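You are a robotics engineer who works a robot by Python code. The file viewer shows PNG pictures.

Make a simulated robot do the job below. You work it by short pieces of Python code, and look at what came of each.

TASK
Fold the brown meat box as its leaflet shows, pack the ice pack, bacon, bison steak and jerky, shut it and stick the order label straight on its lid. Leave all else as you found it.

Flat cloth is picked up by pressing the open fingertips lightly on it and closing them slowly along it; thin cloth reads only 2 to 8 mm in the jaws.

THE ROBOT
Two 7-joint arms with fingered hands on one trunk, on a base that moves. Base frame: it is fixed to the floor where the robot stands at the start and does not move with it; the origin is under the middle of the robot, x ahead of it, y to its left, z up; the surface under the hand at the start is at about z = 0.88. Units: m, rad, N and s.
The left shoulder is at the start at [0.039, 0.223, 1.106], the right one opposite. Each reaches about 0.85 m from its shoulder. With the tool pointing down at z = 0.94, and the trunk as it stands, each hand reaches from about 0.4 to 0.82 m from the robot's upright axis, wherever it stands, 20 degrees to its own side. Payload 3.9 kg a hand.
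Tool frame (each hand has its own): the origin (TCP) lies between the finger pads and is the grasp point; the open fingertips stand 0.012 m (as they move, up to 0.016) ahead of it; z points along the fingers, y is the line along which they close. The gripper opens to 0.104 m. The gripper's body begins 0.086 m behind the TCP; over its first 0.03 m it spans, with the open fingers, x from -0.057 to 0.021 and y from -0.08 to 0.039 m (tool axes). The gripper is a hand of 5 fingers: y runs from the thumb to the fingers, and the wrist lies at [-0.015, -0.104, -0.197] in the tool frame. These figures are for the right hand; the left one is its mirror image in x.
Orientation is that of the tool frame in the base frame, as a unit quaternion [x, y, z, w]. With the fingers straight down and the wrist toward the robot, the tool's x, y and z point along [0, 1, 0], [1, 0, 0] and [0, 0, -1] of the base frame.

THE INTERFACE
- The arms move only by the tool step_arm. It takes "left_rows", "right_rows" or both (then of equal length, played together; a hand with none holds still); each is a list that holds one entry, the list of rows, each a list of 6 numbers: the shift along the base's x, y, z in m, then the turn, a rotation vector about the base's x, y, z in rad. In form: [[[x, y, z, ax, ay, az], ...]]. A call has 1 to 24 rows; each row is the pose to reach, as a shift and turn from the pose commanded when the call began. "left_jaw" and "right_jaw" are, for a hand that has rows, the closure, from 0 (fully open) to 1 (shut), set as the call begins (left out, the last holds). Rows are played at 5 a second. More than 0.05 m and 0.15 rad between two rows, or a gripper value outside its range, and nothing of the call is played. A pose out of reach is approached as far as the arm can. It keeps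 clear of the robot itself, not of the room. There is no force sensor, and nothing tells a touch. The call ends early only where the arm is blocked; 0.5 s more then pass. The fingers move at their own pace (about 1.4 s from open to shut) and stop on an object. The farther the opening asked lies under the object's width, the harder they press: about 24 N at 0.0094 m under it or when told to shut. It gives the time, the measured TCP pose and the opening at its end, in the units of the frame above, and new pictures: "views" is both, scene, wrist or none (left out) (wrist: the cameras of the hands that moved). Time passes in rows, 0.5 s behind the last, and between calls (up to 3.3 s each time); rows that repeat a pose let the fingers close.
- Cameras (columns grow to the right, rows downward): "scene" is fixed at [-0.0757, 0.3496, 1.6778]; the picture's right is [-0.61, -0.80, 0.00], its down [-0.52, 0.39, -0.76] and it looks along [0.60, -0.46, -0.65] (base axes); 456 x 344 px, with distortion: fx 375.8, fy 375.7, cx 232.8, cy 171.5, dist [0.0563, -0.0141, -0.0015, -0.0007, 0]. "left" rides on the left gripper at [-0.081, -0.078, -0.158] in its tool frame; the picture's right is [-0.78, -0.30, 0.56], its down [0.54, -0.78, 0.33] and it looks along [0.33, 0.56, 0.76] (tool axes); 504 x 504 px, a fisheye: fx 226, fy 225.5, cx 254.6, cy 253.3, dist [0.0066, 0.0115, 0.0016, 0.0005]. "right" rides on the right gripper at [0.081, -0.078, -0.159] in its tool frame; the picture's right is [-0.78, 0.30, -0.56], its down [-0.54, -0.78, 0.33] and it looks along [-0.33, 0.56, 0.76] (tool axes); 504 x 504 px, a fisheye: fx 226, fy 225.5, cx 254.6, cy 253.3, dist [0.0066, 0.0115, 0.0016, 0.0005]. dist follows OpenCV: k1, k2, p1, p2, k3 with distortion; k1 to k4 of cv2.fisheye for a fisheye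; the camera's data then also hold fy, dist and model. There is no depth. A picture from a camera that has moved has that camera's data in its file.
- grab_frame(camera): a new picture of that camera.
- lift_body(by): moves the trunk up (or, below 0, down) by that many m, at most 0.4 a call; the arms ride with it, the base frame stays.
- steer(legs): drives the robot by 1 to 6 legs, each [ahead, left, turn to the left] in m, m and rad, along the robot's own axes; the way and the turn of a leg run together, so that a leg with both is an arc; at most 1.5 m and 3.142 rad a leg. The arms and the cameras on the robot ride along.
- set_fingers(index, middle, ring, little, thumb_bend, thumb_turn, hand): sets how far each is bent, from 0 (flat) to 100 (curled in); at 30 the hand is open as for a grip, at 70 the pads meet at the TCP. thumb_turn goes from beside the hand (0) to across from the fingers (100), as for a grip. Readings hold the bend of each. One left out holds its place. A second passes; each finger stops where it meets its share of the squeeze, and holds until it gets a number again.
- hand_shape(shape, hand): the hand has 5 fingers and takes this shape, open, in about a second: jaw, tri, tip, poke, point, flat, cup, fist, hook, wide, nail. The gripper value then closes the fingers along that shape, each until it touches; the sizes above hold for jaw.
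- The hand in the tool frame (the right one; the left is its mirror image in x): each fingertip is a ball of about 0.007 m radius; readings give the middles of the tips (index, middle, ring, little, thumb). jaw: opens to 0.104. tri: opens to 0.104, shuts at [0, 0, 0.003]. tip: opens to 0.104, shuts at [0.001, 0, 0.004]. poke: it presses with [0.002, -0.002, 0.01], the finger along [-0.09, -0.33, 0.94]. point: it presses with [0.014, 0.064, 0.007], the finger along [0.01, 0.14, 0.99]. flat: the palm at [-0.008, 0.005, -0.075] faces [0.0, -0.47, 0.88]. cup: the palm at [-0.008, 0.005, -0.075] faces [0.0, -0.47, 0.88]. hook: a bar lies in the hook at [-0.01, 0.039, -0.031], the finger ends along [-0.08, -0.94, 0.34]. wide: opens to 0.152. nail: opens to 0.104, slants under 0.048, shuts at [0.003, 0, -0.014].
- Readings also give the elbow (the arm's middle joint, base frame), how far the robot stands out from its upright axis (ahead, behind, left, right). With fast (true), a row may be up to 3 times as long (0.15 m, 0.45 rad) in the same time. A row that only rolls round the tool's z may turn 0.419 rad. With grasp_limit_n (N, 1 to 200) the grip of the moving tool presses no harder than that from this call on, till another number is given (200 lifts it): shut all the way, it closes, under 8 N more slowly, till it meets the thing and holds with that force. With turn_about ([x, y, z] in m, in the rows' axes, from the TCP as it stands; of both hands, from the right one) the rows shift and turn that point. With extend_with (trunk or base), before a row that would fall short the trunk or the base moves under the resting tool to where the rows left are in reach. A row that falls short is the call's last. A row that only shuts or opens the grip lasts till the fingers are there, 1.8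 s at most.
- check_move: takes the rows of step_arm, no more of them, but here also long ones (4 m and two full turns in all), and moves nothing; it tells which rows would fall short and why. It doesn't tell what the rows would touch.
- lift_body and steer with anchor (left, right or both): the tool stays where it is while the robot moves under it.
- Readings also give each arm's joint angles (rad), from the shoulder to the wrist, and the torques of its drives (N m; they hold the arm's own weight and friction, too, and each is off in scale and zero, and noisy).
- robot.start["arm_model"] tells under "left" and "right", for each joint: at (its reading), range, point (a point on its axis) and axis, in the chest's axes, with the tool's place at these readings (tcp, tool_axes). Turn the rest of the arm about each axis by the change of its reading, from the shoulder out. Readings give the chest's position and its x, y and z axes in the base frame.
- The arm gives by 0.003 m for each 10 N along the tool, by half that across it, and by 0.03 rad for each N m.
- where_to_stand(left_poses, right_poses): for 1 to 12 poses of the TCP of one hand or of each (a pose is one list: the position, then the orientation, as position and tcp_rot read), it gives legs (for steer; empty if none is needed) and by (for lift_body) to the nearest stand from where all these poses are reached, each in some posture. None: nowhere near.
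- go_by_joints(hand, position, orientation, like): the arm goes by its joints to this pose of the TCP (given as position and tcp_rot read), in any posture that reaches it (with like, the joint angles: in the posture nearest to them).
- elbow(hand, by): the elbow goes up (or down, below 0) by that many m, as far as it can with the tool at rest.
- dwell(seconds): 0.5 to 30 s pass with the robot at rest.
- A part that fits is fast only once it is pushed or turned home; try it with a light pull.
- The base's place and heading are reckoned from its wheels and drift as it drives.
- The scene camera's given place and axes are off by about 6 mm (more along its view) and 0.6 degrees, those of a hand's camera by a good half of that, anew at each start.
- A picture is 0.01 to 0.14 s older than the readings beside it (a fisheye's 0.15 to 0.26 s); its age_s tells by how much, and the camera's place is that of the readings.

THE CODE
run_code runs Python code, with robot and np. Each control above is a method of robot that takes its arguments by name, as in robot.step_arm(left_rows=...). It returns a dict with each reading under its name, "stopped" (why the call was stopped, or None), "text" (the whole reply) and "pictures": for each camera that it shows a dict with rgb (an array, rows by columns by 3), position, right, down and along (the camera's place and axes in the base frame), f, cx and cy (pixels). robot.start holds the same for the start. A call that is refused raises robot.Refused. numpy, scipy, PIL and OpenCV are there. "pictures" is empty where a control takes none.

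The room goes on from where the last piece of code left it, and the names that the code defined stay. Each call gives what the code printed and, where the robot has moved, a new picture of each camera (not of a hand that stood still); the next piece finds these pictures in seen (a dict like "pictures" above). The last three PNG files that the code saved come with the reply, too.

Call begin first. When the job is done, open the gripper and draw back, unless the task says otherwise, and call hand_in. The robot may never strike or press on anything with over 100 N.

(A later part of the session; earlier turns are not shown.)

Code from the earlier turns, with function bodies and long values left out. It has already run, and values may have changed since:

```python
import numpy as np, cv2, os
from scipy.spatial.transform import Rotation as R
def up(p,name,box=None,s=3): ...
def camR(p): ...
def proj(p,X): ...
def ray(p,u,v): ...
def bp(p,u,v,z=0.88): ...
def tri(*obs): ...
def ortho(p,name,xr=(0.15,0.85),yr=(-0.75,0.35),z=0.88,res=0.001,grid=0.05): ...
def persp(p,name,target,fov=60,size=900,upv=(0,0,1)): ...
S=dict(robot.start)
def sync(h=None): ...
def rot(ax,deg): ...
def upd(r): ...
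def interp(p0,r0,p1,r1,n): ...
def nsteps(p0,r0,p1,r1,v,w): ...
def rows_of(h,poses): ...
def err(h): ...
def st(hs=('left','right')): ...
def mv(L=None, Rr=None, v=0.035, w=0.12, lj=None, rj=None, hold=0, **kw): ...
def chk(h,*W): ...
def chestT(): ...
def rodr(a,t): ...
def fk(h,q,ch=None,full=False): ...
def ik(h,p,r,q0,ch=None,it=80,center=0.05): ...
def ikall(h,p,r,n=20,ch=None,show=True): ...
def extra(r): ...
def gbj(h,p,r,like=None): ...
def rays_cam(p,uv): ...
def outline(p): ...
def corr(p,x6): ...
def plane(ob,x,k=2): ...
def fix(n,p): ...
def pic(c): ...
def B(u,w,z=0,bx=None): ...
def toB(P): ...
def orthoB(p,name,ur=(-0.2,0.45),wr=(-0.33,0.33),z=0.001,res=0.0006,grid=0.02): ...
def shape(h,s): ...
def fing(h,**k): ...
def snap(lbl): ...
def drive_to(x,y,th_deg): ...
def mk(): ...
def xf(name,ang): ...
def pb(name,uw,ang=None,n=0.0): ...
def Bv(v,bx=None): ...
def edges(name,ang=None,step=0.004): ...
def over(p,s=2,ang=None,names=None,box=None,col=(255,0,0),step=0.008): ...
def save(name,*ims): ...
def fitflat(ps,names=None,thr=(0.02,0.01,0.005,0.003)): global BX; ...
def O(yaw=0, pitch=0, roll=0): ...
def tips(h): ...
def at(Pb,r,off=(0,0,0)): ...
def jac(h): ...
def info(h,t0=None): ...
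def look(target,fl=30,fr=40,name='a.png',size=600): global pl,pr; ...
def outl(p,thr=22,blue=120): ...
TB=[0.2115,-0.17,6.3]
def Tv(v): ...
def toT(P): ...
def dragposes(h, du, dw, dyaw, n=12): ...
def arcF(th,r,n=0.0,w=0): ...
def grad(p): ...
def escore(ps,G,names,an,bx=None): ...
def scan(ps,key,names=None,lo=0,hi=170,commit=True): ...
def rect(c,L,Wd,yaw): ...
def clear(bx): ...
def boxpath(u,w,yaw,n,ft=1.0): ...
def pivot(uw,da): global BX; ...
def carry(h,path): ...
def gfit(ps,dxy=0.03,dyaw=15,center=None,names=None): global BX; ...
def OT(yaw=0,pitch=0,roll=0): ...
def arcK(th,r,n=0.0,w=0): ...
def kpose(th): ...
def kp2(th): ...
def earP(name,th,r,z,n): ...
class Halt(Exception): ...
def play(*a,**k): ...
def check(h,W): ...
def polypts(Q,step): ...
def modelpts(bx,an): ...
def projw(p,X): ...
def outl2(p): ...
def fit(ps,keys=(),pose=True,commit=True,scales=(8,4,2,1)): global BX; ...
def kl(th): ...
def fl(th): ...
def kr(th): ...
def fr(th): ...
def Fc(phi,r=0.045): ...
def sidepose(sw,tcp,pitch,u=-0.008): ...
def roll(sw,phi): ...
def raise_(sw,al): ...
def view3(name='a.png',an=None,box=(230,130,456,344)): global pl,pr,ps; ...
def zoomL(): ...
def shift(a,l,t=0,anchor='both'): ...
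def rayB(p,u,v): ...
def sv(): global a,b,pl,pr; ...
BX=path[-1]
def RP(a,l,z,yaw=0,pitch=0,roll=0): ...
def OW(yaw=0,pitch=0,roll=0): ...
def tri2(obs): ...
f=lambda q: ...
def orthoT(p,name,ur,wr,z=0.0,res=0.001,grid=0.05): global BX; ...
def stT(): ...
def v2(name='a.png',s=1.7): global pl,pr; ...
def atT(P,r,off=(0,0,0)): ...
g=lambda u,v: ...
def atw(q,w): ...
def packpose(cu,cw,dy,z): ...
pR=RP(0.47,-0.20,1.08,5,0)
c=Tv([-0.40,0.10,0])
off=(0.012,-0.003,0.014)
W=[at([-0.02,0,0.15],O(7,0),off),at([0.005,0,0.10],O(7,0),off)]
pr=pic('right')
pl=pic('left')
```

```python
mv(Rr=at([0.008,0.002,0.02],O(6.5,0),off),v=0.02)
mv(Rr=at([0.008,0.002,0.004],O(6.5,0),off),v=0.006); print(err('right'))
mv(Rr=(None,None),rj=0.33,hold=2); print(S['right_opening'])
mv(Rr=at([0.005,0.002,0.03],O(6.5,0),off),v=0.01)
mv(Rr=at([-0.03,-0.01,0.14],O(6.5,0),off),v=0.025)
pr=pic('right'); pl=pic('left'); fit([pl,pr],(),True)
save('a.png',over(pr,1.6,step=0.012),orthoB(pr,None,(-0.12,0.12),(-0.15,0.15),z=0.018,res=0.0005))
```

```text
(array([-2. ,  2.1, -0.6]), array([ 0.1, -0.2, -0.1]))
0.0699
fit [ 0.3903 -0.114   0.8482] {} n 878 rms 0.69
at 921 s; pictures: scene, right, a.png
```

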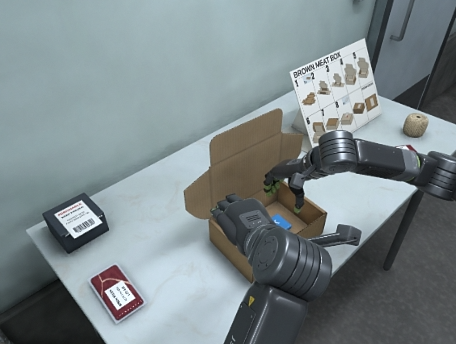

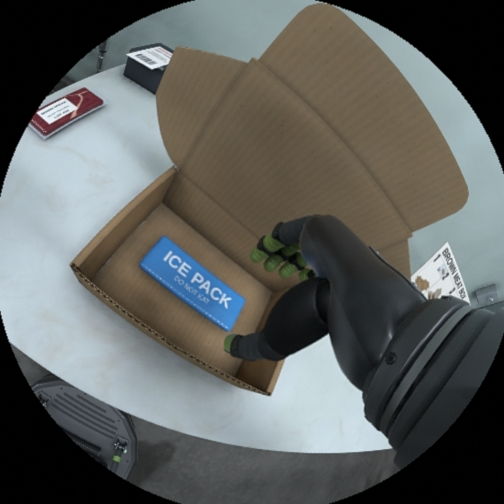

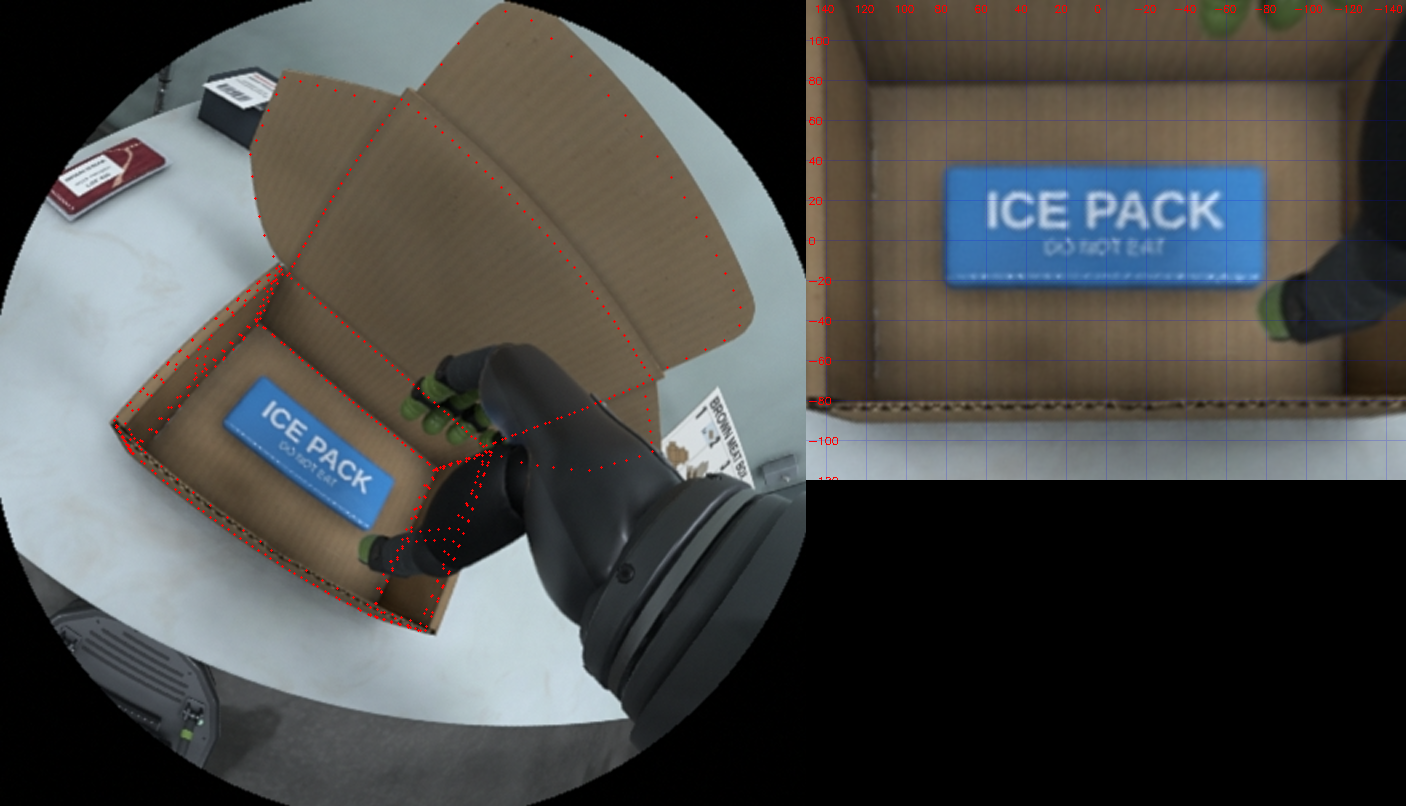

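```python
TB0=list(TB); BX0T=(0.1945,0.0155)  # earlier: box at [0.4011,-0.1316,1.28] with TB valid
def reg():
    # re-register the table frame from the box pose (box has not moved since REF)
    global TB
    b,t=REF; dy=BX[2]-b[2]; q=rot('z',dy).apply([t[0]-b[0],t[1]-b[1],0]); TB=[BX[0]+q[0],BX[1]+q[1],t[2]+dy]
REF=([0.4011,-0.1316,1.28],[0.2115,-0.17,6.3]); BX[2]=1.3; reg(); print(TB)
pR=RP(0.45,-0.22,1.10,10,10); pL=RP(0.40,0.33,1.10,-110,0)
check('right',[pR]); check('left',[RP(0.42,0.3,1.13,-70,10),pL])
mv(L=[RP(0.42,0.3,1.13,-70,10),pL],Rr=pR,v=0.03); stT()
v2()
print(robot.where_to_stand(right_poses=[list(map(float,np.r_[p,r.as_quat()])) for p,r in [atT([0.595,-0.26,0.012],OT(5,0))]])['text'])
```

```text
[np.float64(0.20070928943359323), np.float64(-0.15243055316838677), 6.32]
left tcp [0.016 0.368 0.222] wrist [0.07  0.459 0.418] elbow [-0.177  0.547  0.268] sh [-0.367  0.281  0.301] err [-0.6  0.6  0.3] [-0.1  0.1 -0.3] open 0.0966
right tcp [ 0.038 -0.183  0.221] wrist [-0.097 -0.214  0.397] elbow [-0.227 -0.444  0.25 ] sh [-0.389 -0.164  0.302] err [ 0.7  2.  -1. ] [-0.2 -0.3  0.2] open 0.07
legs: [[0.3, -0.075, 0.0], [0.0, 0.0, 0.262]]
by: -0.1
at 927 s; pictures: scene, right, left, a.png
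```

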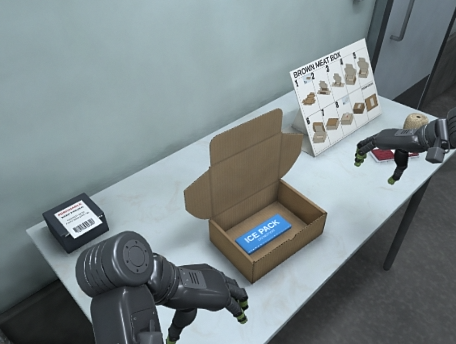

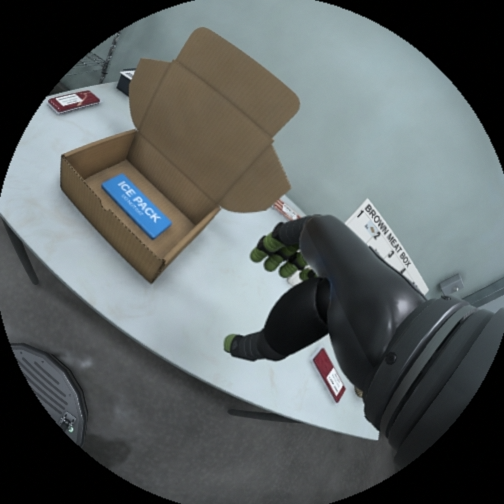

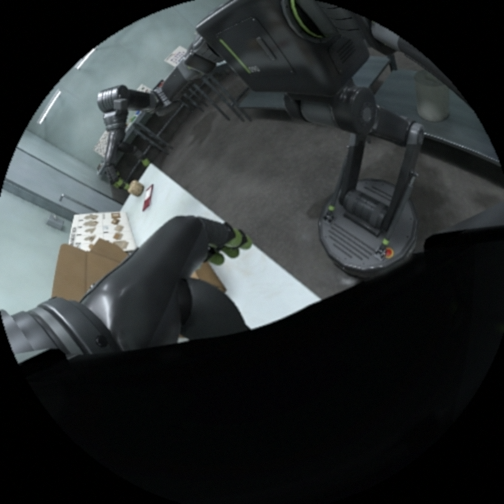

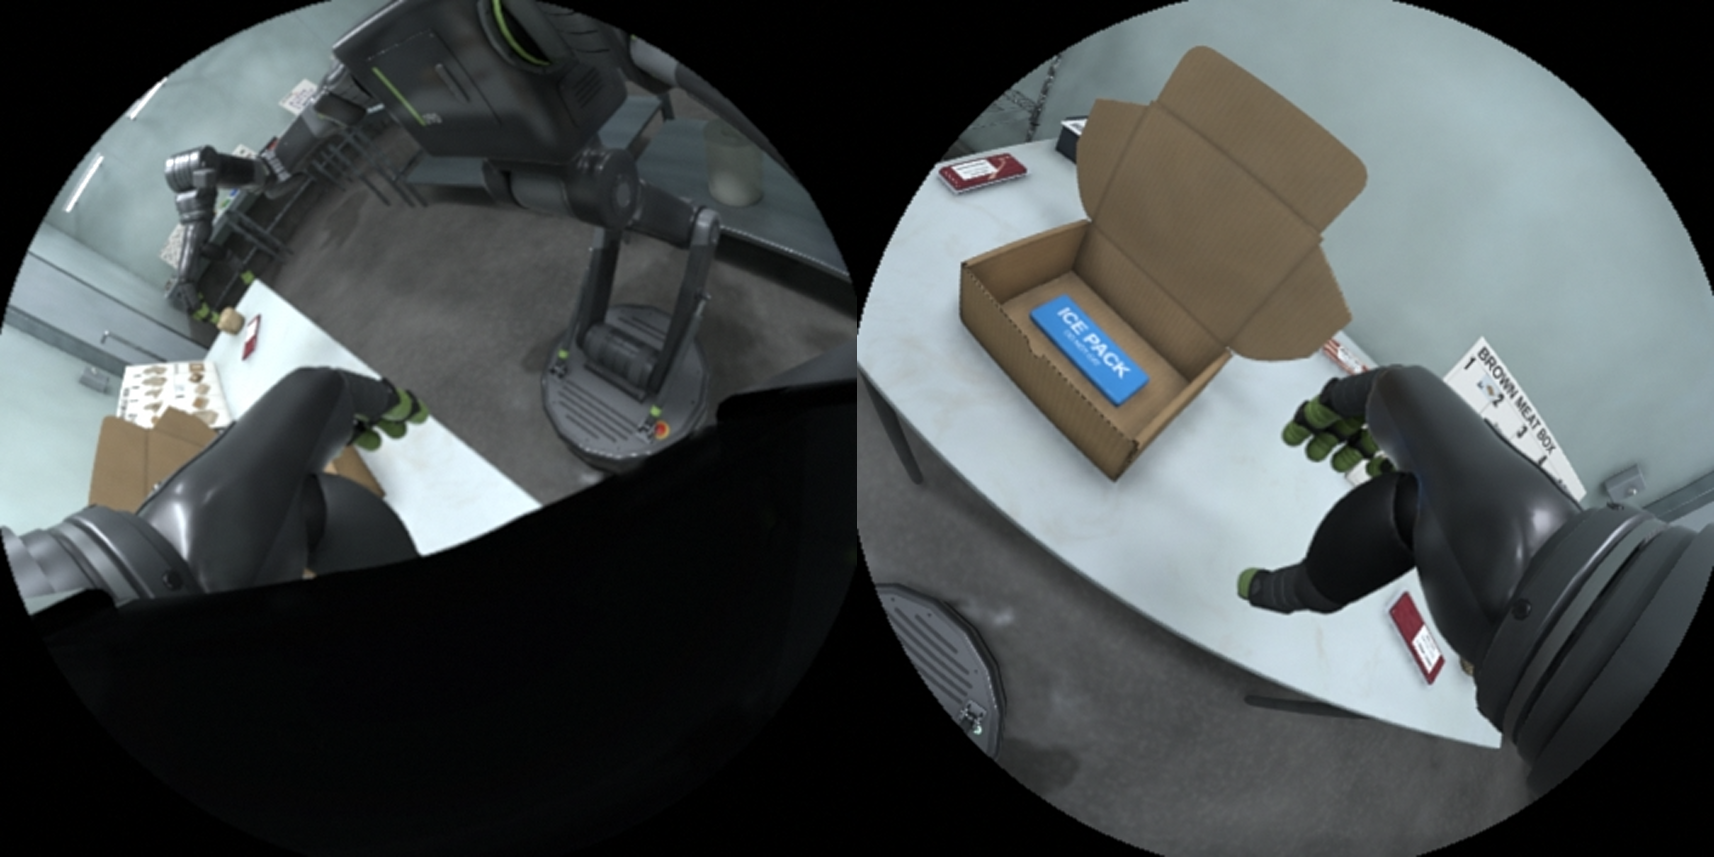

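```python
x,y,t=S['robot x, y, heading']; q=R.from_euler('z',-t)
def toR(P): 
    x,y,t=S['robot x, y, heading']; return R.from_euler('z',-t).apply(np.array(P)-[x,y,0])
o=toR(pl['position']); print(o)
for nm,uv,l in (('chest front bottom mid',(470,162),0.0),('chest stripe bottom',(422,122),0.0),('chest stripe top',(374,68),0.0),('waist hub left',(622,187),0.11),('waist front',(520,195),0.0),('waist right end',(486,180),-0.11),('lower left corner',(520,166),0.1)):
    d=q.apply(ray(pl,*f(uv))); print(nm,[(o+d*(ll-o[1])/d[1]).round(3) for ll in (l-0.03,l,l+0.03)])
print(S['chest position'],toR(S['chest position']))
mv(L=[RP(0.42,0.3,1.13,-70,10),RP(0.42,0.26,1.13,-25,15)],v=0.03)
```

```text
[0.34945778 0.42838434 1.25550731]
chest front bottom mid [array([ 0.079, -0.03 ,  1.012]), array([0.097, 0.   , 1.028]), array([0.115, 0.03 , 1.044])]
chest stripe bottom [array([ 0.103, -0.03 ,  1.104]), array([0.119, 0.   , 1.114]), array([0.135, 0.03 , 1.124])]
chest stripe top [array([ 0.106, -0.03 ,  1.198]), array([0.122, 0.   , 1.202]), array([0.138, 0.03 , 1.206])]
waist hub left [array([-0.081,  0.08 ,  0.855]), array([-0.044,  0.11 ,  0.89 ]), array([-0.007,  0.14 ,  0.924])]
waist front [array([ 0.035, -0.03 ,  0.906]), array([0.055, 0.   , 0.929]), array([0.076, 0.03 , 0.952])]
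waist right end [array([ 0.008, -0.14 ,  0.903]), array([ 0.026, -0.11 ,  0.922]), array([ 0.044, -0.08 ,  0.94 ])]
lower left corner [array([0.081, 0.07 , 1.013]), array([0.103, 0.1  , 1.033]), array([0.126, 0.13 , 1.053])]
[-0.221, -0.1389, 1.1804] [-1.76226888e-02  1.04118510e-04  1.18040000e+00]
at 932 s; pictures: scene, left
```

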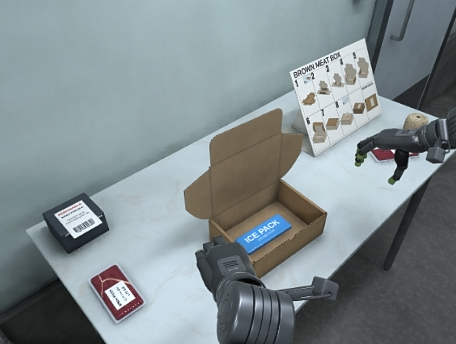

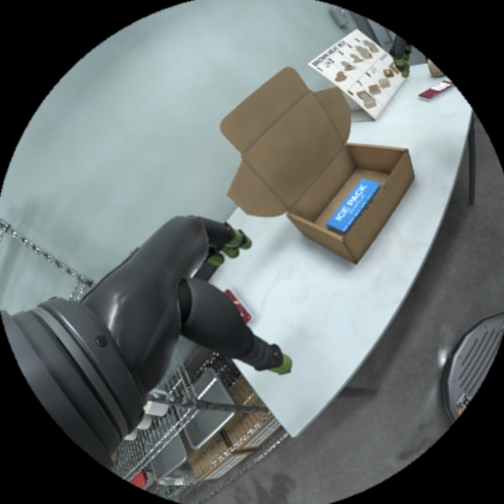

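```python
pR=RP(0.43,-0.38,1.28,-12,15); check('right',[pR]); mv(Rr=pR,v=0.035); stT()
c=Tv([-0.22,0.03,0]); drive_to(c[0],c[1],TB[2]+18); stT(); print(toT([*S['robot x, y, heading'][:2],0]))
v2()
```

```text
left tcp [0.033 0.297 0.252] wrist [-0.095  0.382  0.416] elbow [-0.28   0.596  0.3  ] sh [-0.368  0.281  0.31 ] err [-0.7  0.7  0.1] [ 0.2 -0.1 -0. ] open 0.0966
right tcp [ 0.008 -0.342  0.402] wrist [-0.143 -0.317  0.566] elbow [-0.263 -0.467  0.328] sh [-0.391 -0.165  0.31 ] err [-1.4  1.3 -0.2] [-0.1 -0.2  0.2] open 0.07
None [] [-0.0286, -0.1428, 0.426]
left tcp [0.092 0.408 0.251] wrist [-0.058  0.442  0.416] elbow [-0.303  0.577  0.295] sh [-0.277  0.249  0.311] err [0. 0. 0.] [0. 0. 0.] open 0.0966
right tcp [ 0.301 -0.196  0.401] wrist [ 0.149 -0.227  0.566] elbow [ 0.091 -0.41   0.329] sh [-0.137 -0.174  0.311] err [0. 0. 0.] [0. 0. 0.] open 0.07
[-0.22685554  0.03481468 -0.878     ]
at 939 s; pictures: scene, right, left, a.png
```

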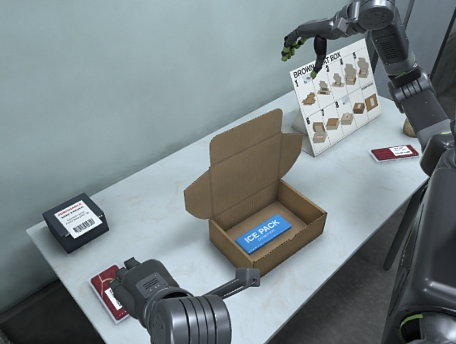

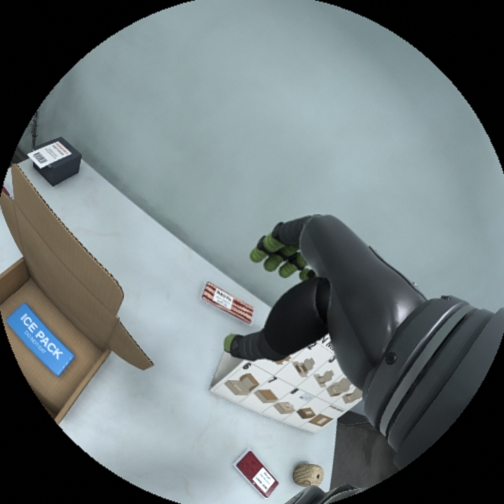

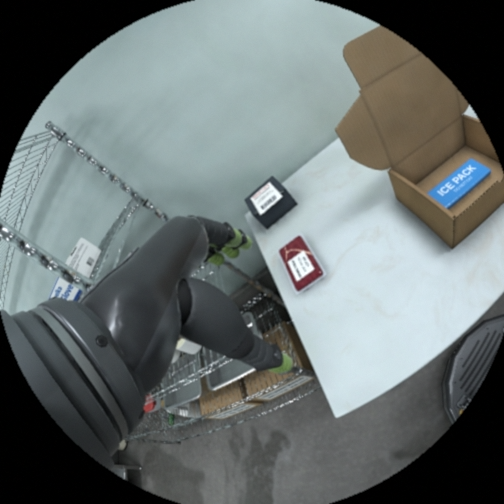

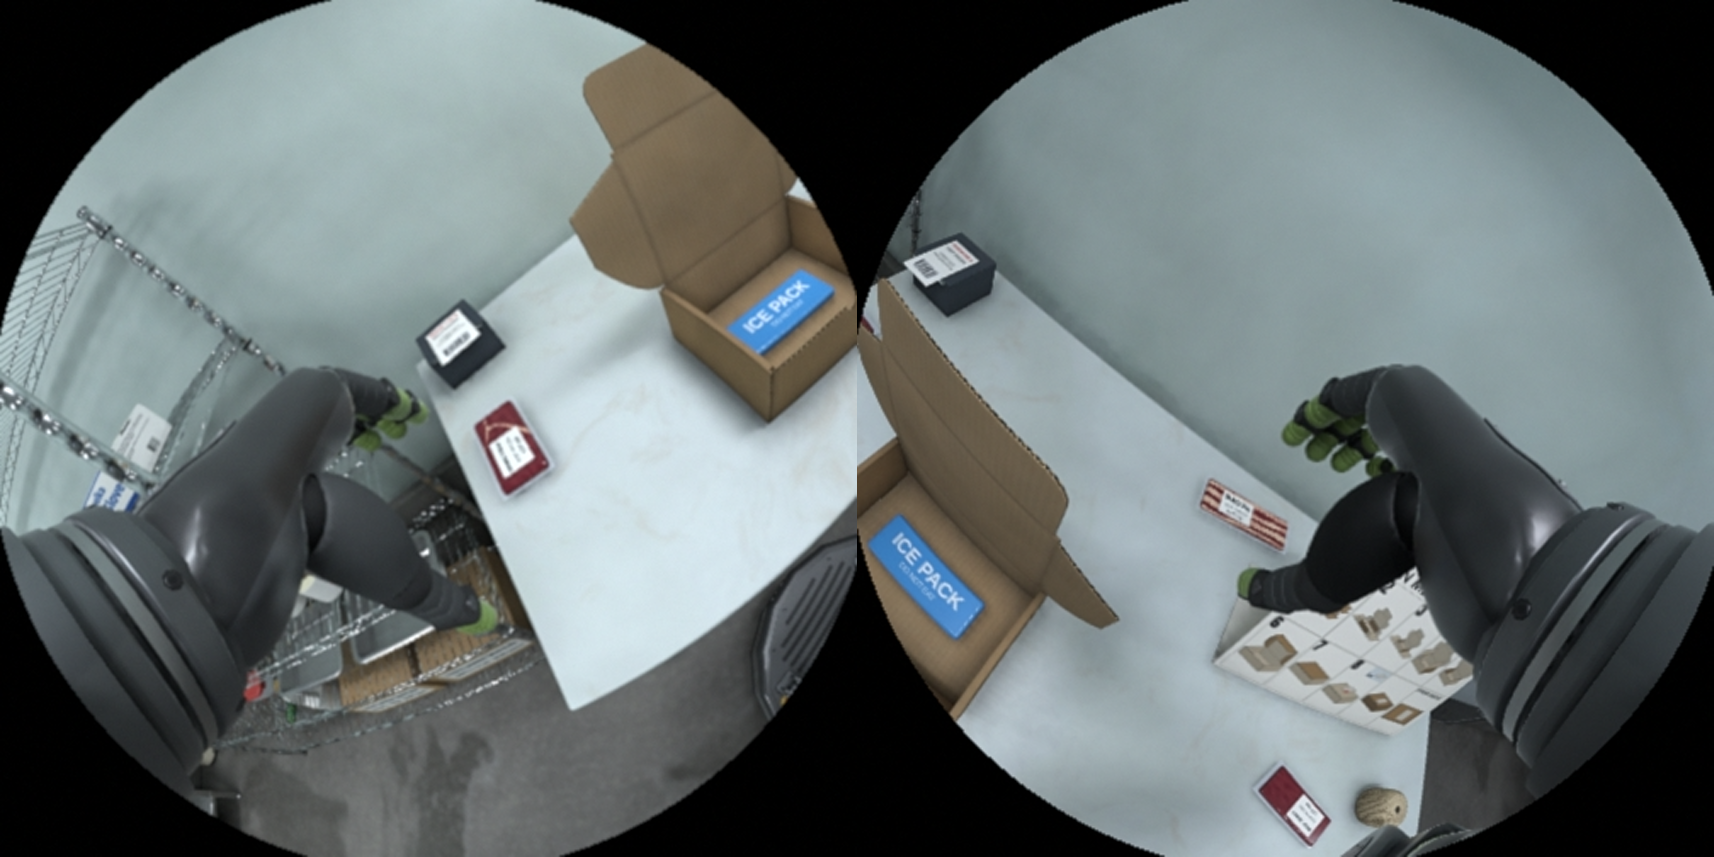

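```python
c=Tv([-0.145,0.035,0]); drive_to(c[0],c[1],TB[2]+18); print(toT([*S['robot x, y, heading'][:2],0]))
pl=pic('left'); pr=pic('right'); gfit([pl,pr],0.02,3); reg(); print(TB)
W=[atT([0.52,-0.245,0.37],OT(0,5)),atT([0.57,-0.245,0.15],OT(0,0))]
check('right',W+[atT([0.595,-0.26,0.012],OT(5,0))])
for w_ in W: mv(Rr=w_,rj=0.1,v=0.025); stT()
pr=pic('right')
save('a.png',cv2.resize(pr['rgb'],None,fx=1.7,fy=1.7,interpolation=cv2.INTER_CUBIC),orthoT(pr,None,(0.42,0.70),(-0.48,-0.12),z=0.008,res=0.0005,grid=0.02))
```

```text
None [] [0.0566, -0.1375, 0.425]
[-0.1415899   0.03070355 -0.878     ]
fit [ 0.386  -0.1182  0.7636] {} n 316 rms 0.37
[np.float64(0.19605471155958917), np.float64(-0.15488095142123862), 5.783605815393239]
left tcp [0.174 0.412 0.252] wrist [0.024 0.444 0.416] elbow [-0.224  0.578  0.298] sh [-0.192  0.25   0.31 ] err [-0.5  0.1  0.1] [0. 0. 0.] open 0.0966
right tcp [ 0.519 -0.247  0.372] wrist [ 0.396 -0.26   0.559] elbow [ 0.215 -0.362  0.336] sh [-0.049 -0.173  0.31 ] err [-1.3 -1.7  2.1] [ 0.  -0.1 -0.2] open 0.096
left tcp [0.175 0.412 0.252] wrist [0.026 0.444 0.415] elbow [-0.221  0.577  0.298] sh [-0.191  0.25   0.308] err [-0.1  0.1  0. ] [0. 0. 0.] open 0.0966
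right tcp [ 0.569 -0.245  0.152] wrist [ 0.464 -0.26   0.35 ] elbow [ 0.2   -0.38   0.253] sh [-0.048 -0.173  0.308] err [-1.2  0.3  1.6] [-0.2 -0.  -0.1] open 0.096
at 949 s; pictures: scene, right, left, a.png
```

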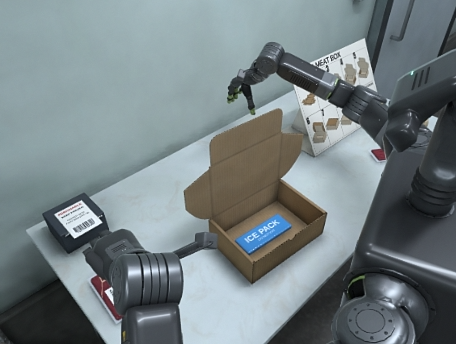

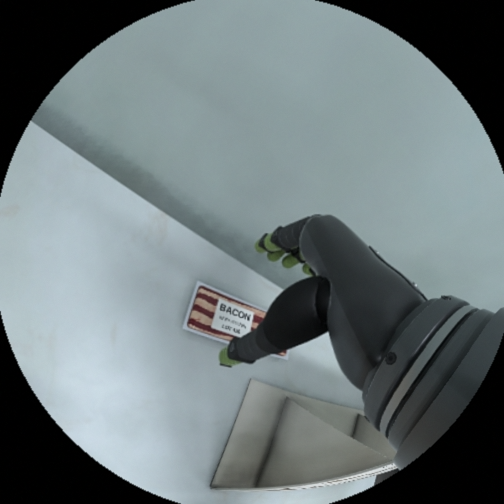

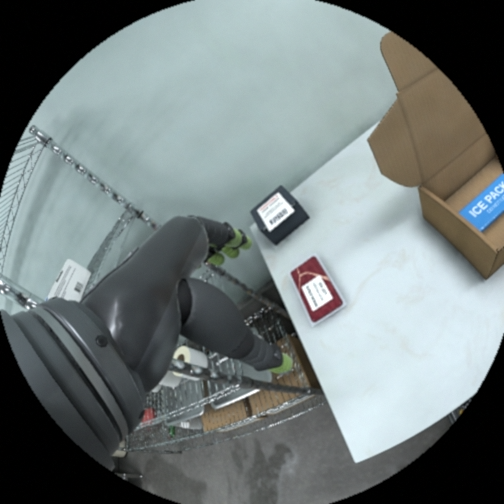

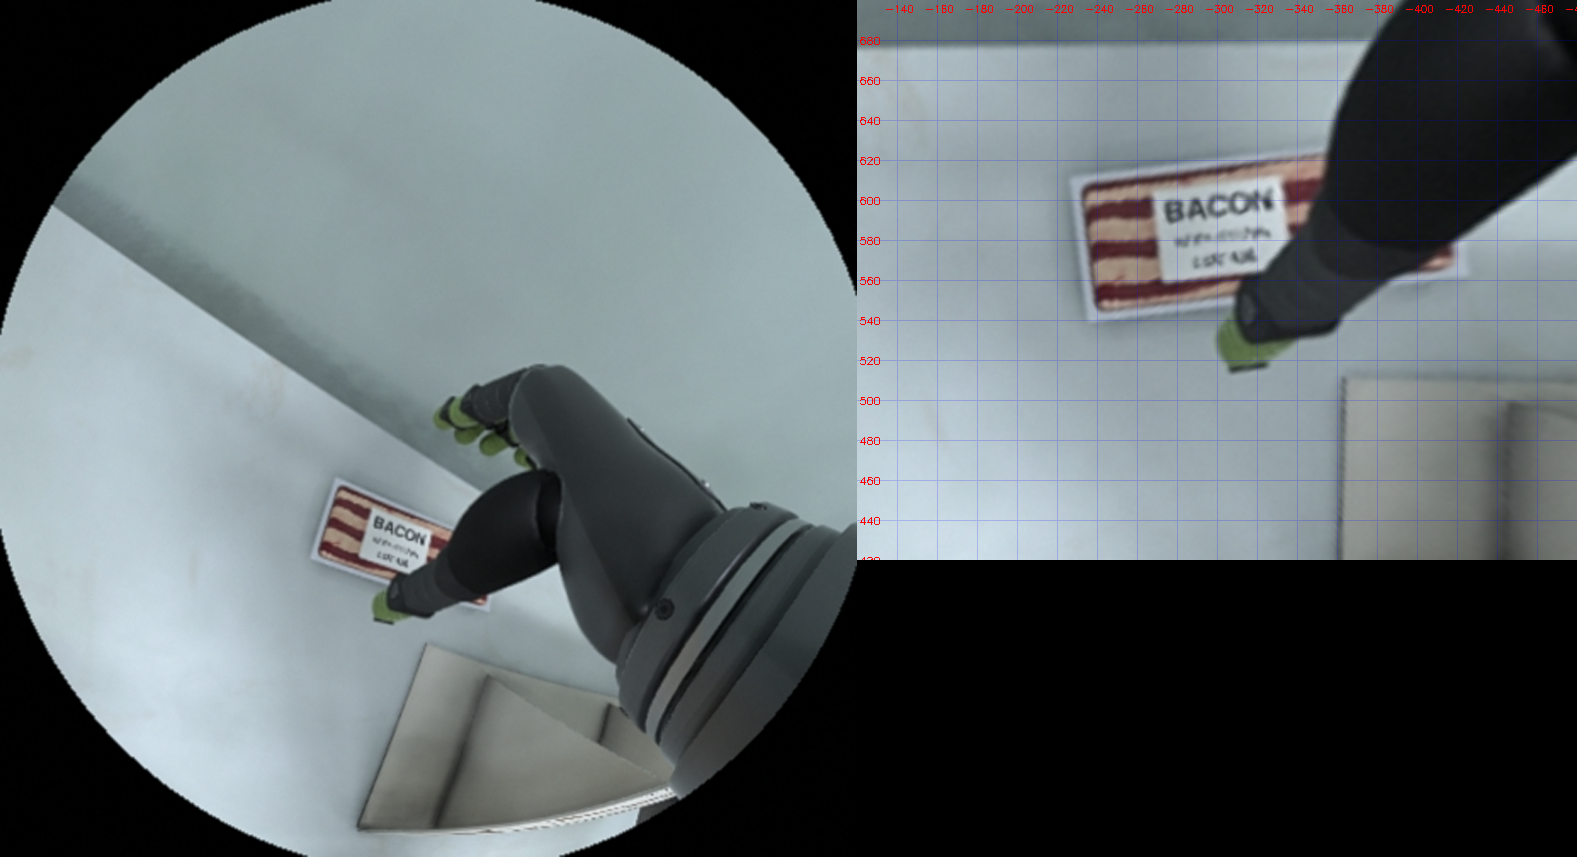

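```python
mv(Rr=atT([0.580,-0.256,0.08],OT(5,0)),v=0.015); stT()
mv(Rr=atT([0.580,-0.260,0.035],OT(6,0)),v=0.012); stT()
pr=pic('right'); im0=orthoT(pr,None,(0.42,0.70),(-0.48,-0.12),z=0.006,res=0.0005,grid=0.02)
mv(Rr=atT([0.580,-0.260,0.0105],OT(6,0)),v=0.008); stT(); print(toT(tips('right')).round(3))
pr=pic('right')
save('a.png',cv2.resize(pr['rgb'],None,fx=1.7,fy=1.7,interpolation=cv2.INTER_CUBIC),im0)
```

```text
left tcp [0.175 0.412 0.252] wrist [0.025 0.444 0.415] elbow [-0.222  0.578  0.297] sh [-0.192  0.25   0.309] err [ 0.   0.  -0.1] [0. 0. 0.] open 0.0966
right tcp [ 0.579 -0.256  0.08 ] wrist [ 0.476 -0.28   0.278] elbow [ 0.194 -0.38   0.233] sh [-0.049 -0.172  0.309] err [-0.5 -0.3  0. ] [ 0.1 -0.1 -0.5] open 0.096
left tcp [0.175 0.412 0.252] wrist [0.025 0.445 0.416] elbow [-0.222  0.578  0.297] sh [-0.192  0.25   0.309] err [-0.1  0.   0.1] [0. 0. 0.] open 0.0966
right tcp [ 0.579 -0.261  0.034] wrist [ 0.476 -0.286  0.233] elbow [ 0.188 -0.379  0.219] sh [-0.049 -0.172  0.31 ] err [-1.3 -1.6 -1.1] [ 0.1  0.1 -0.3] open 0.096
left tcp [0.173 0.411 0.252] wrist [0.022 0.446 0.418] elbow [-0.222  0.578  0.297] sh [-0.195  0.251  0.311] err [-1.8 -1.   0.2] [-0.  -0.2  0. ] open 0.0966
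right tcp [ 0.579 -0.262  0.013] wrist [ 0.474 -0.285  0.213] elbow [ 0.187 -0.378  0.208] sh [-0.052 -0.171  0.312] err [-1.1 -1.8  2.7] [ 0.1 -0.2  0.1] open 0.0959
[[ 0.631 -0.25   0.009]
 [ 0.634 -0.266  0.009]
 [ 0.636 -0.283  0.013]
 [ 0.633 -0.298  0.03 ]
 [ 0.524 -0.268  0.01 ]]
at 955 s; pictures: scene, right, a.png
```

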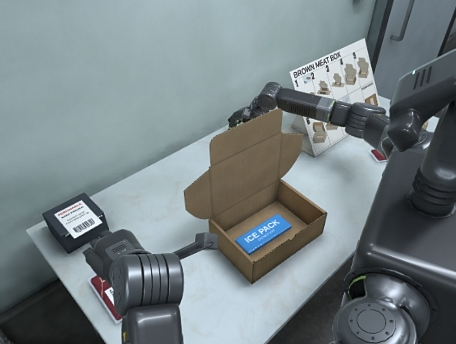

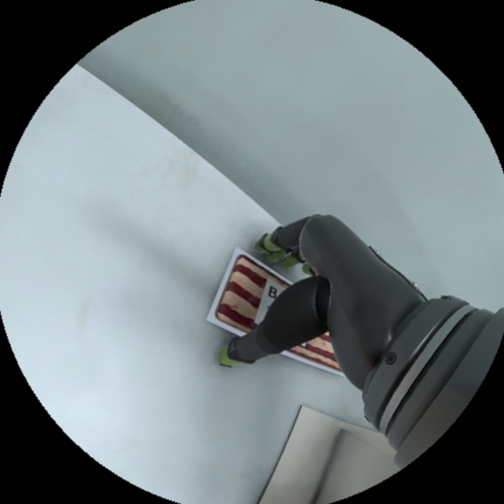

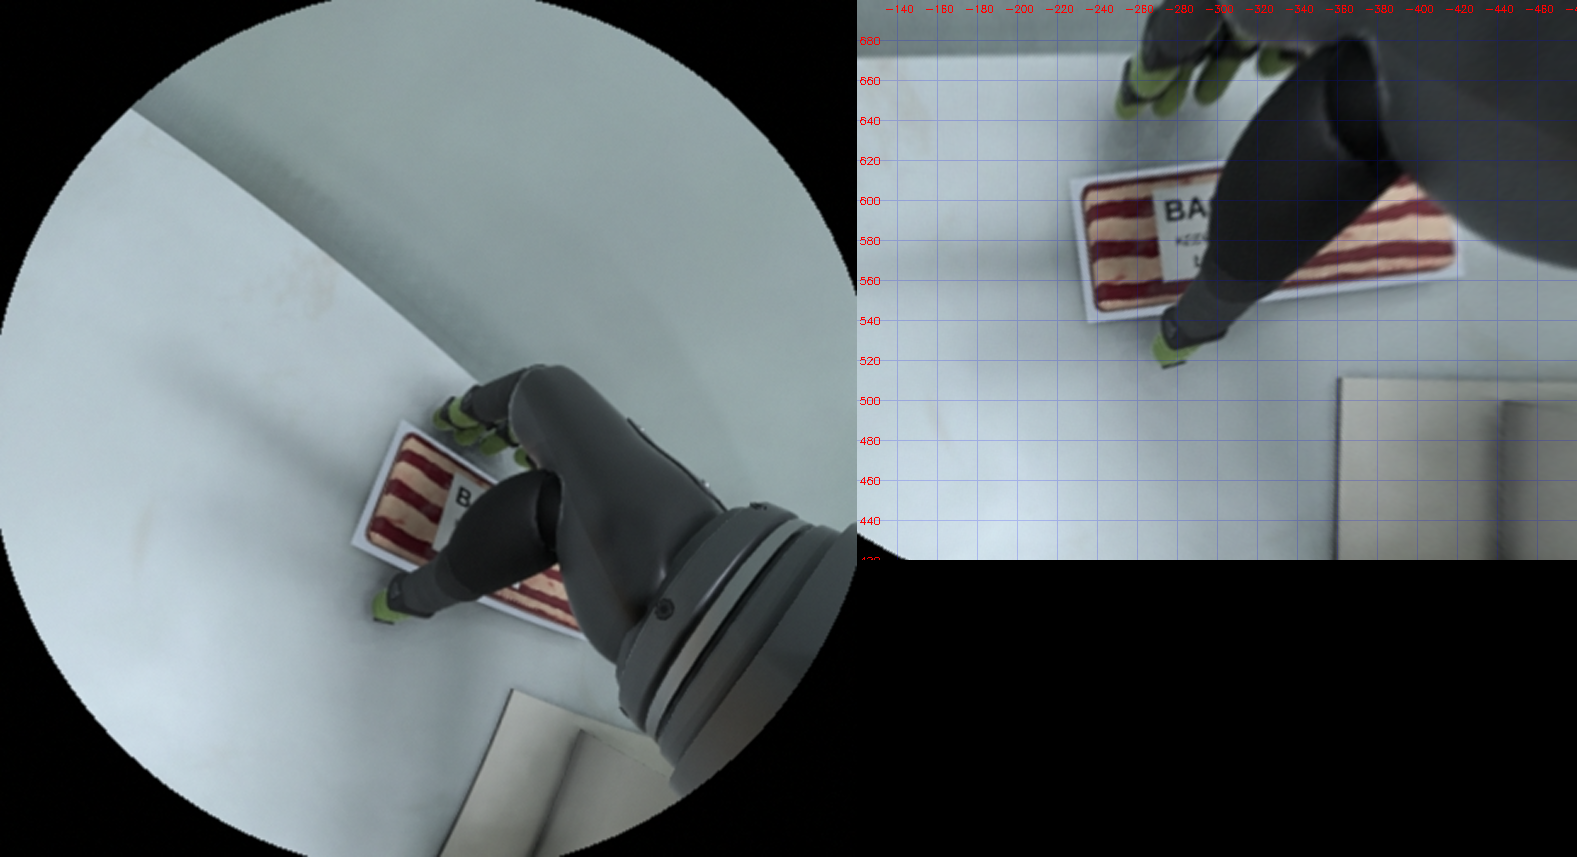

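```python
mv(Rr=atT([0.580,-0.260,0.012],OT(6,0)),rj=0.52,hold=4); stT(); print(toT(tips('right')).round(3))
mv(Rr=atT([0.565,-0.18,0.0135],OT(4,0)),v=0.012); stT()
pr=pic('right')
save('a.png',cv2.resize(pr['rgb'],None,fx=1.7,fy=1.7,interpolation=cv2.INTER_CUBIC),orthoT(pr,None,(0.42,0.70),(-0.42,-0.06),z=0.006,res=0.0005,grid=0.02))
```

```text
left tcp [0.174 0.413 0.253] wrist [0.024 0.444 0.415] elbow [-0.222  0.578  0.297] sh [-0.193  0.25   0.309] err [-0.7  0.8  1. ] [0. 0. 0.] open 0.0966
right tcp [ 0.58  -0.26   0.013] wrist [ 0.476 -0.286  0.212] elbow [ 0.186 -0.377  0.209] sh [-0.05  -0.173  0.309] err [-0.5  0.3  1.1] [0.  0.  0.1] open 0.0584
[[ 0.618 -0.249  0.009]
 [ 0.62  -0.266  0.01 ]
 [ 0.624 -0.282  0.013]
 [ 0.62  -0.298  0.025]
 [ 0.545 -0.264  0.01 ]]
left tcp [0.174 0.413 0.253] wrist [0.023 0.444 0.415] elbow [-0.222  0.578  0.297] sh [-0.193  0.25   0.309] err [-0.5  1.1  0.8] [0. 0. 0.] open 0.0966
right tcp [ 0.563 -0.178  0.014] wrist [ 0.458 -0.2    0.212] elbow [ 0.2   -0.357  0.201] sh [-0.05  -0.172  0.31 ] err [-2.2  1.8  0.8] [-0.2 -0.1 -0.1] open 0.0575
at 961 s; pictures: scene, right, a.png
```

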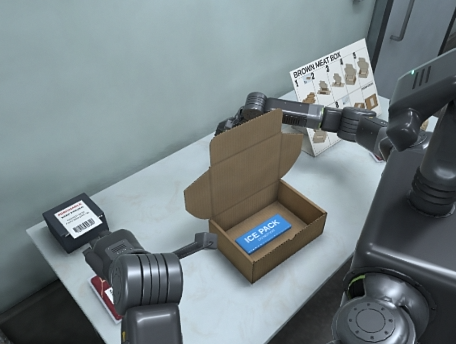

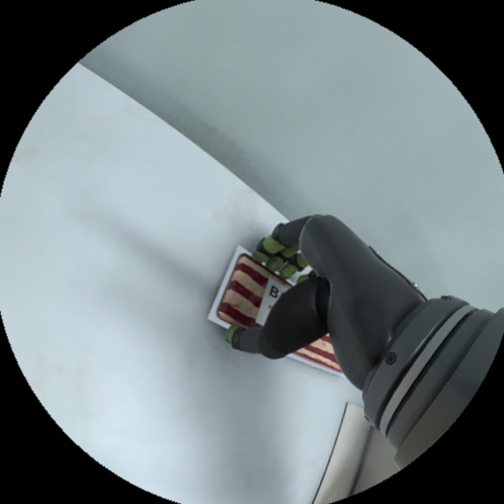

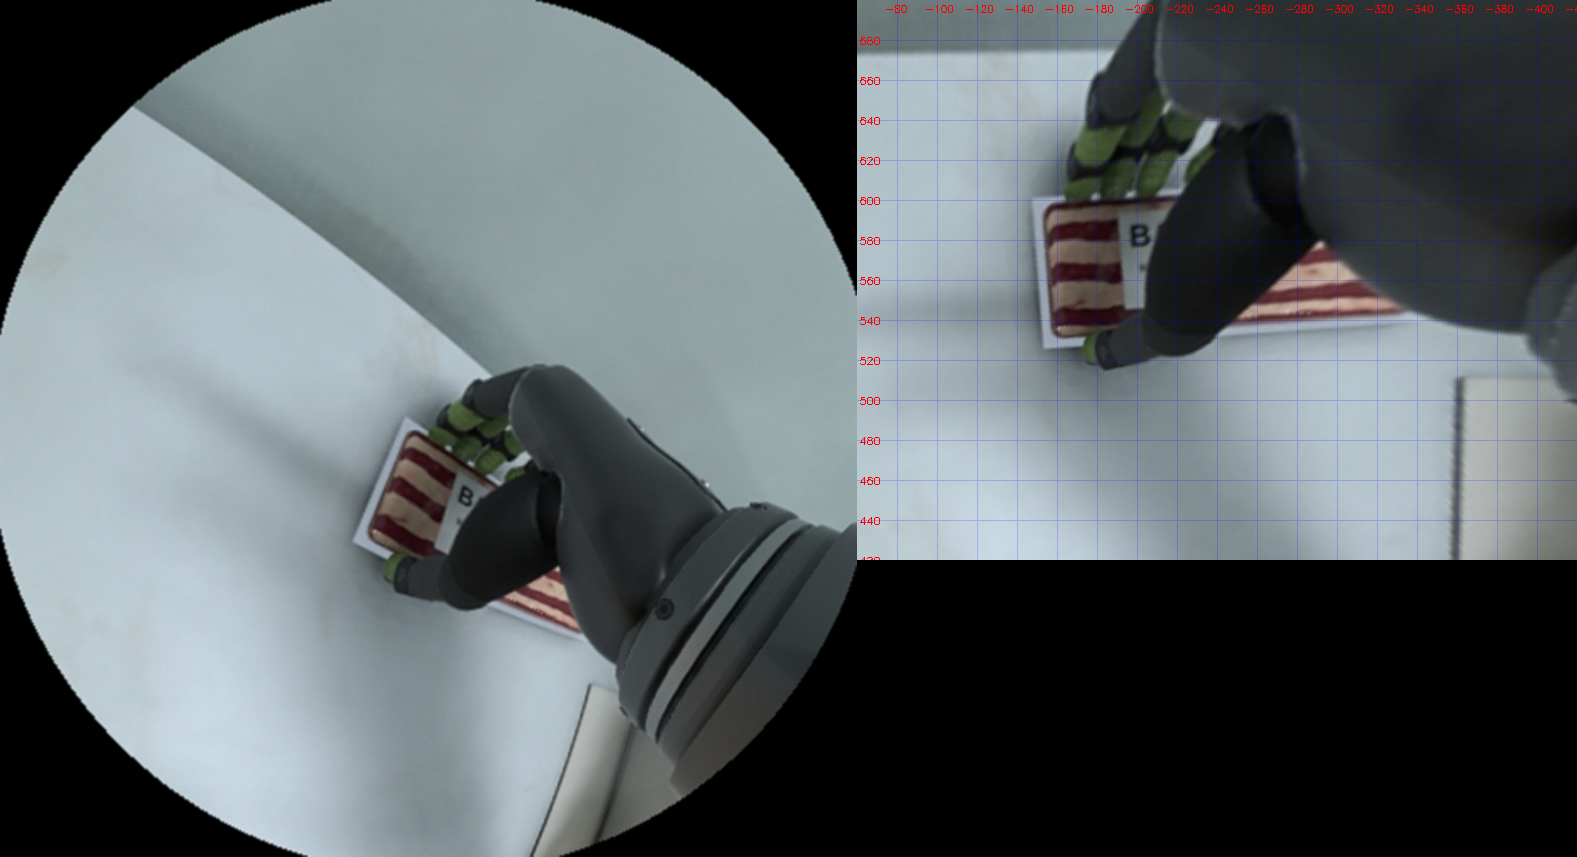

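```python
mv(Rr=atT([0.565,-0.18,0.016],OT(4,0)),rj=0.15,hold=2)
mv(Rr=atT([0.5725,-0.240,0.016],OT(5,0)),v=0.015)
mv(Rr=atT([0.5725,-0.240,0.0108],OT(5,0)),v=0.005); print(err('right'))
mv(Rr=(None,None),rj=0.54,hold=4); print(S['right_opening'],toT(tips('right')).round(3))
mv(Rr=atT([0.57,-0.238,0.05],OT(5,0)),v=0.008); print(S['right_opening'])
pr=pic('right'); im0=pr['rgb'].copy()
mv(Rr=atT([0.565,-0.225,0.08],OT(5,0)),v=0.012,hold=5); print(S['right_opening'])
pr=pic('right')
save('a.png',*[cv2.resize(i[170:420,130:380],None,fx=2.6,fy=2.6,interpolation=cv2.INTER_CUBIC) for i in (im0,pr['rgb'])])
```

```text
(array([-1.7,  0.9,  3.2]), array([ 0. , -0.2, -0.2]))
0.0558 [[ 0.608 -0.229  0.01 ]
 [ 0.61  -0.247  0.011]
 [ 0.61  -0.263  0.015]
 [ 0.608 -0.279  0.027]
 [ 0.534 -0.241  0.011]]
0.0552
0.0556
at 973 s; pictures: scene, right, a.png
```

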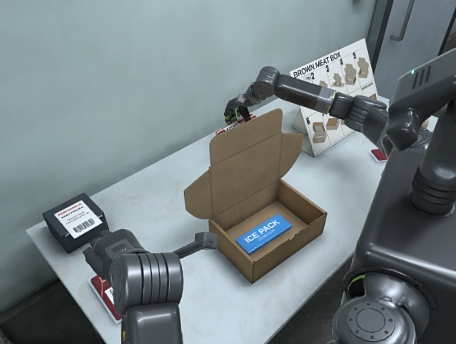

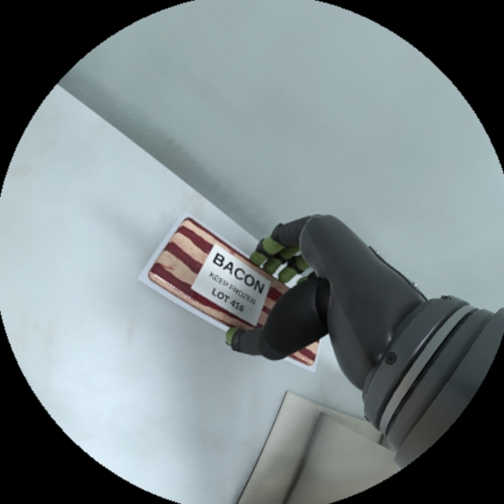

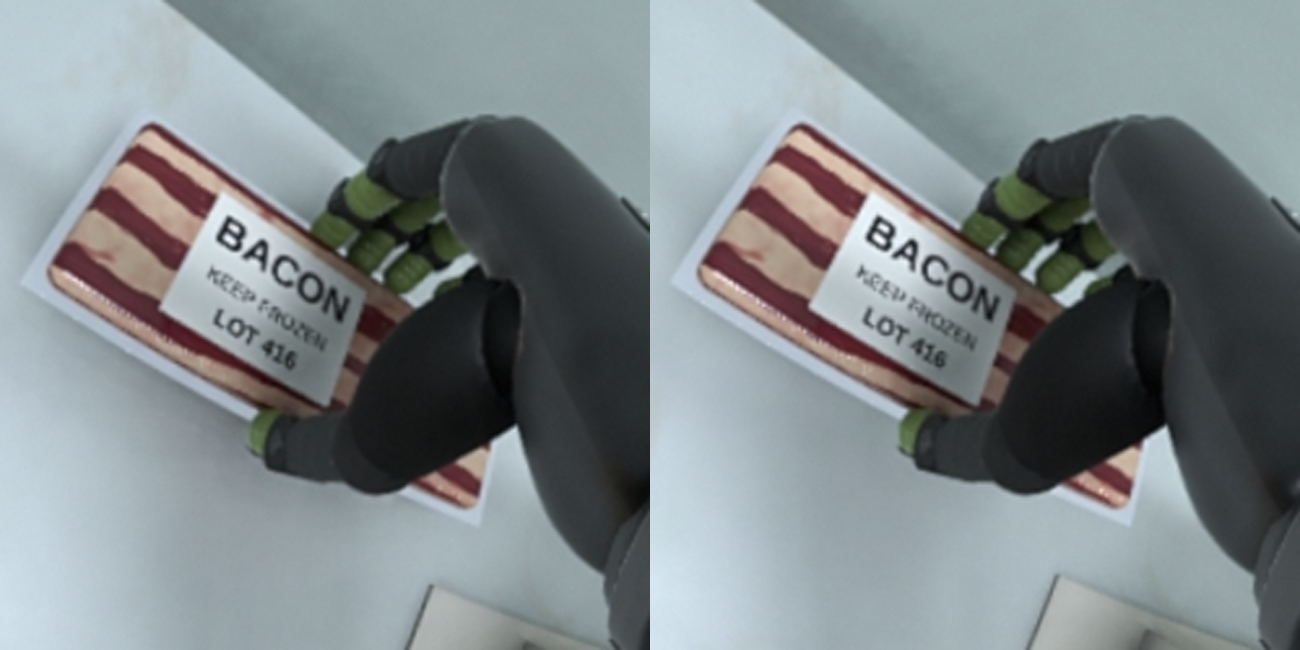

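```python
W=[atT([0.56,-0.235,0.33],OT(5,0)),atT([0.42,-0.26,0.33],OT(5,0))]
check('right',W); mv(Rr=W,v=0.02); stT()
c=Tv([-0.41,0.035,0]); drive_to(c[0],c[1],TB[2]+18); stT()
mv(Rr=atT([0.08,-0.2,0.22],OT(10,0)),v=0.02)
c=Tv([-0.41,0.09,0]); drive_to(c[0],c[1],3); stT()
mv(Rr=atT([0.05,-0.12,0.2],OT(-3,0)),v=0.02)
pl=pic('left'); pr=pic('right'); gfit([pl,pr],0.03,4); reg()
view3('a.png',box=(160,100,386,314))
```

```text
left tcp [0.174 0.413 0.253] wrist [0.024 0.444 0.415] elbow [-0.224  0.576  0.301] sh [-0.193  0.25   0.311] err [-0.8  0.5  0.8] [ 0.2 -0.   0. ] open 0.0966
right tcp [ 0.418 -0.26   0.329] wrist [ 0.315 -0.282  0.528] elbow [ 0.159 -0.428  0.316] sh [-0.05  -0.173  0.311] err [-2.2  0.2 -0.9] [-0.2 -0.  -0.2] open 0.0552
None [] [-0.215, -0.1665, 0.422]
left tcp [-0.098  0.411  0.253] wrist [-0.248  0.443  0.415] elbow [-0.494  0.575  0.297] sh [-0.466  0.25   0.31 ] err [0. 0. 0.] [0. 0. 0.] open 0.0966
right tcp [ 0.143 -0.263  0.331] wrist [ 0.041 -0.285  0.528] elbow [-0.116 -0.43   0.315] sh [-0.324 -0.174  0.31 ] err [0. 0. 0.] [0. 0. 0.] open 0.0552
None [] [-0.2202, -0.106, 0.068]
left tcp [0.013 0.336 0.253] wrist [-0.116  0.419  0.417] elbow [-0.298  0.628  0.3  ] sh [-0.387  0.313  0.311] err [0. 0. 0.] [0. 0. 0.] open 0.0966
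right tcp [-0.032 -0.298  0.22 ] wrist [-0.138 -0.293  0.418] elbow [-0.366 -0.462  0.305] sh [-0.402 -0.132  0.311] err [0. 0. 0.] [0. 0. 0.] open 0.0554
fit [ 0.3936 -0.1135  1.5927] {} n 915 rms 0.55
at 991 s; pictures: scene, right, left, a.png
```

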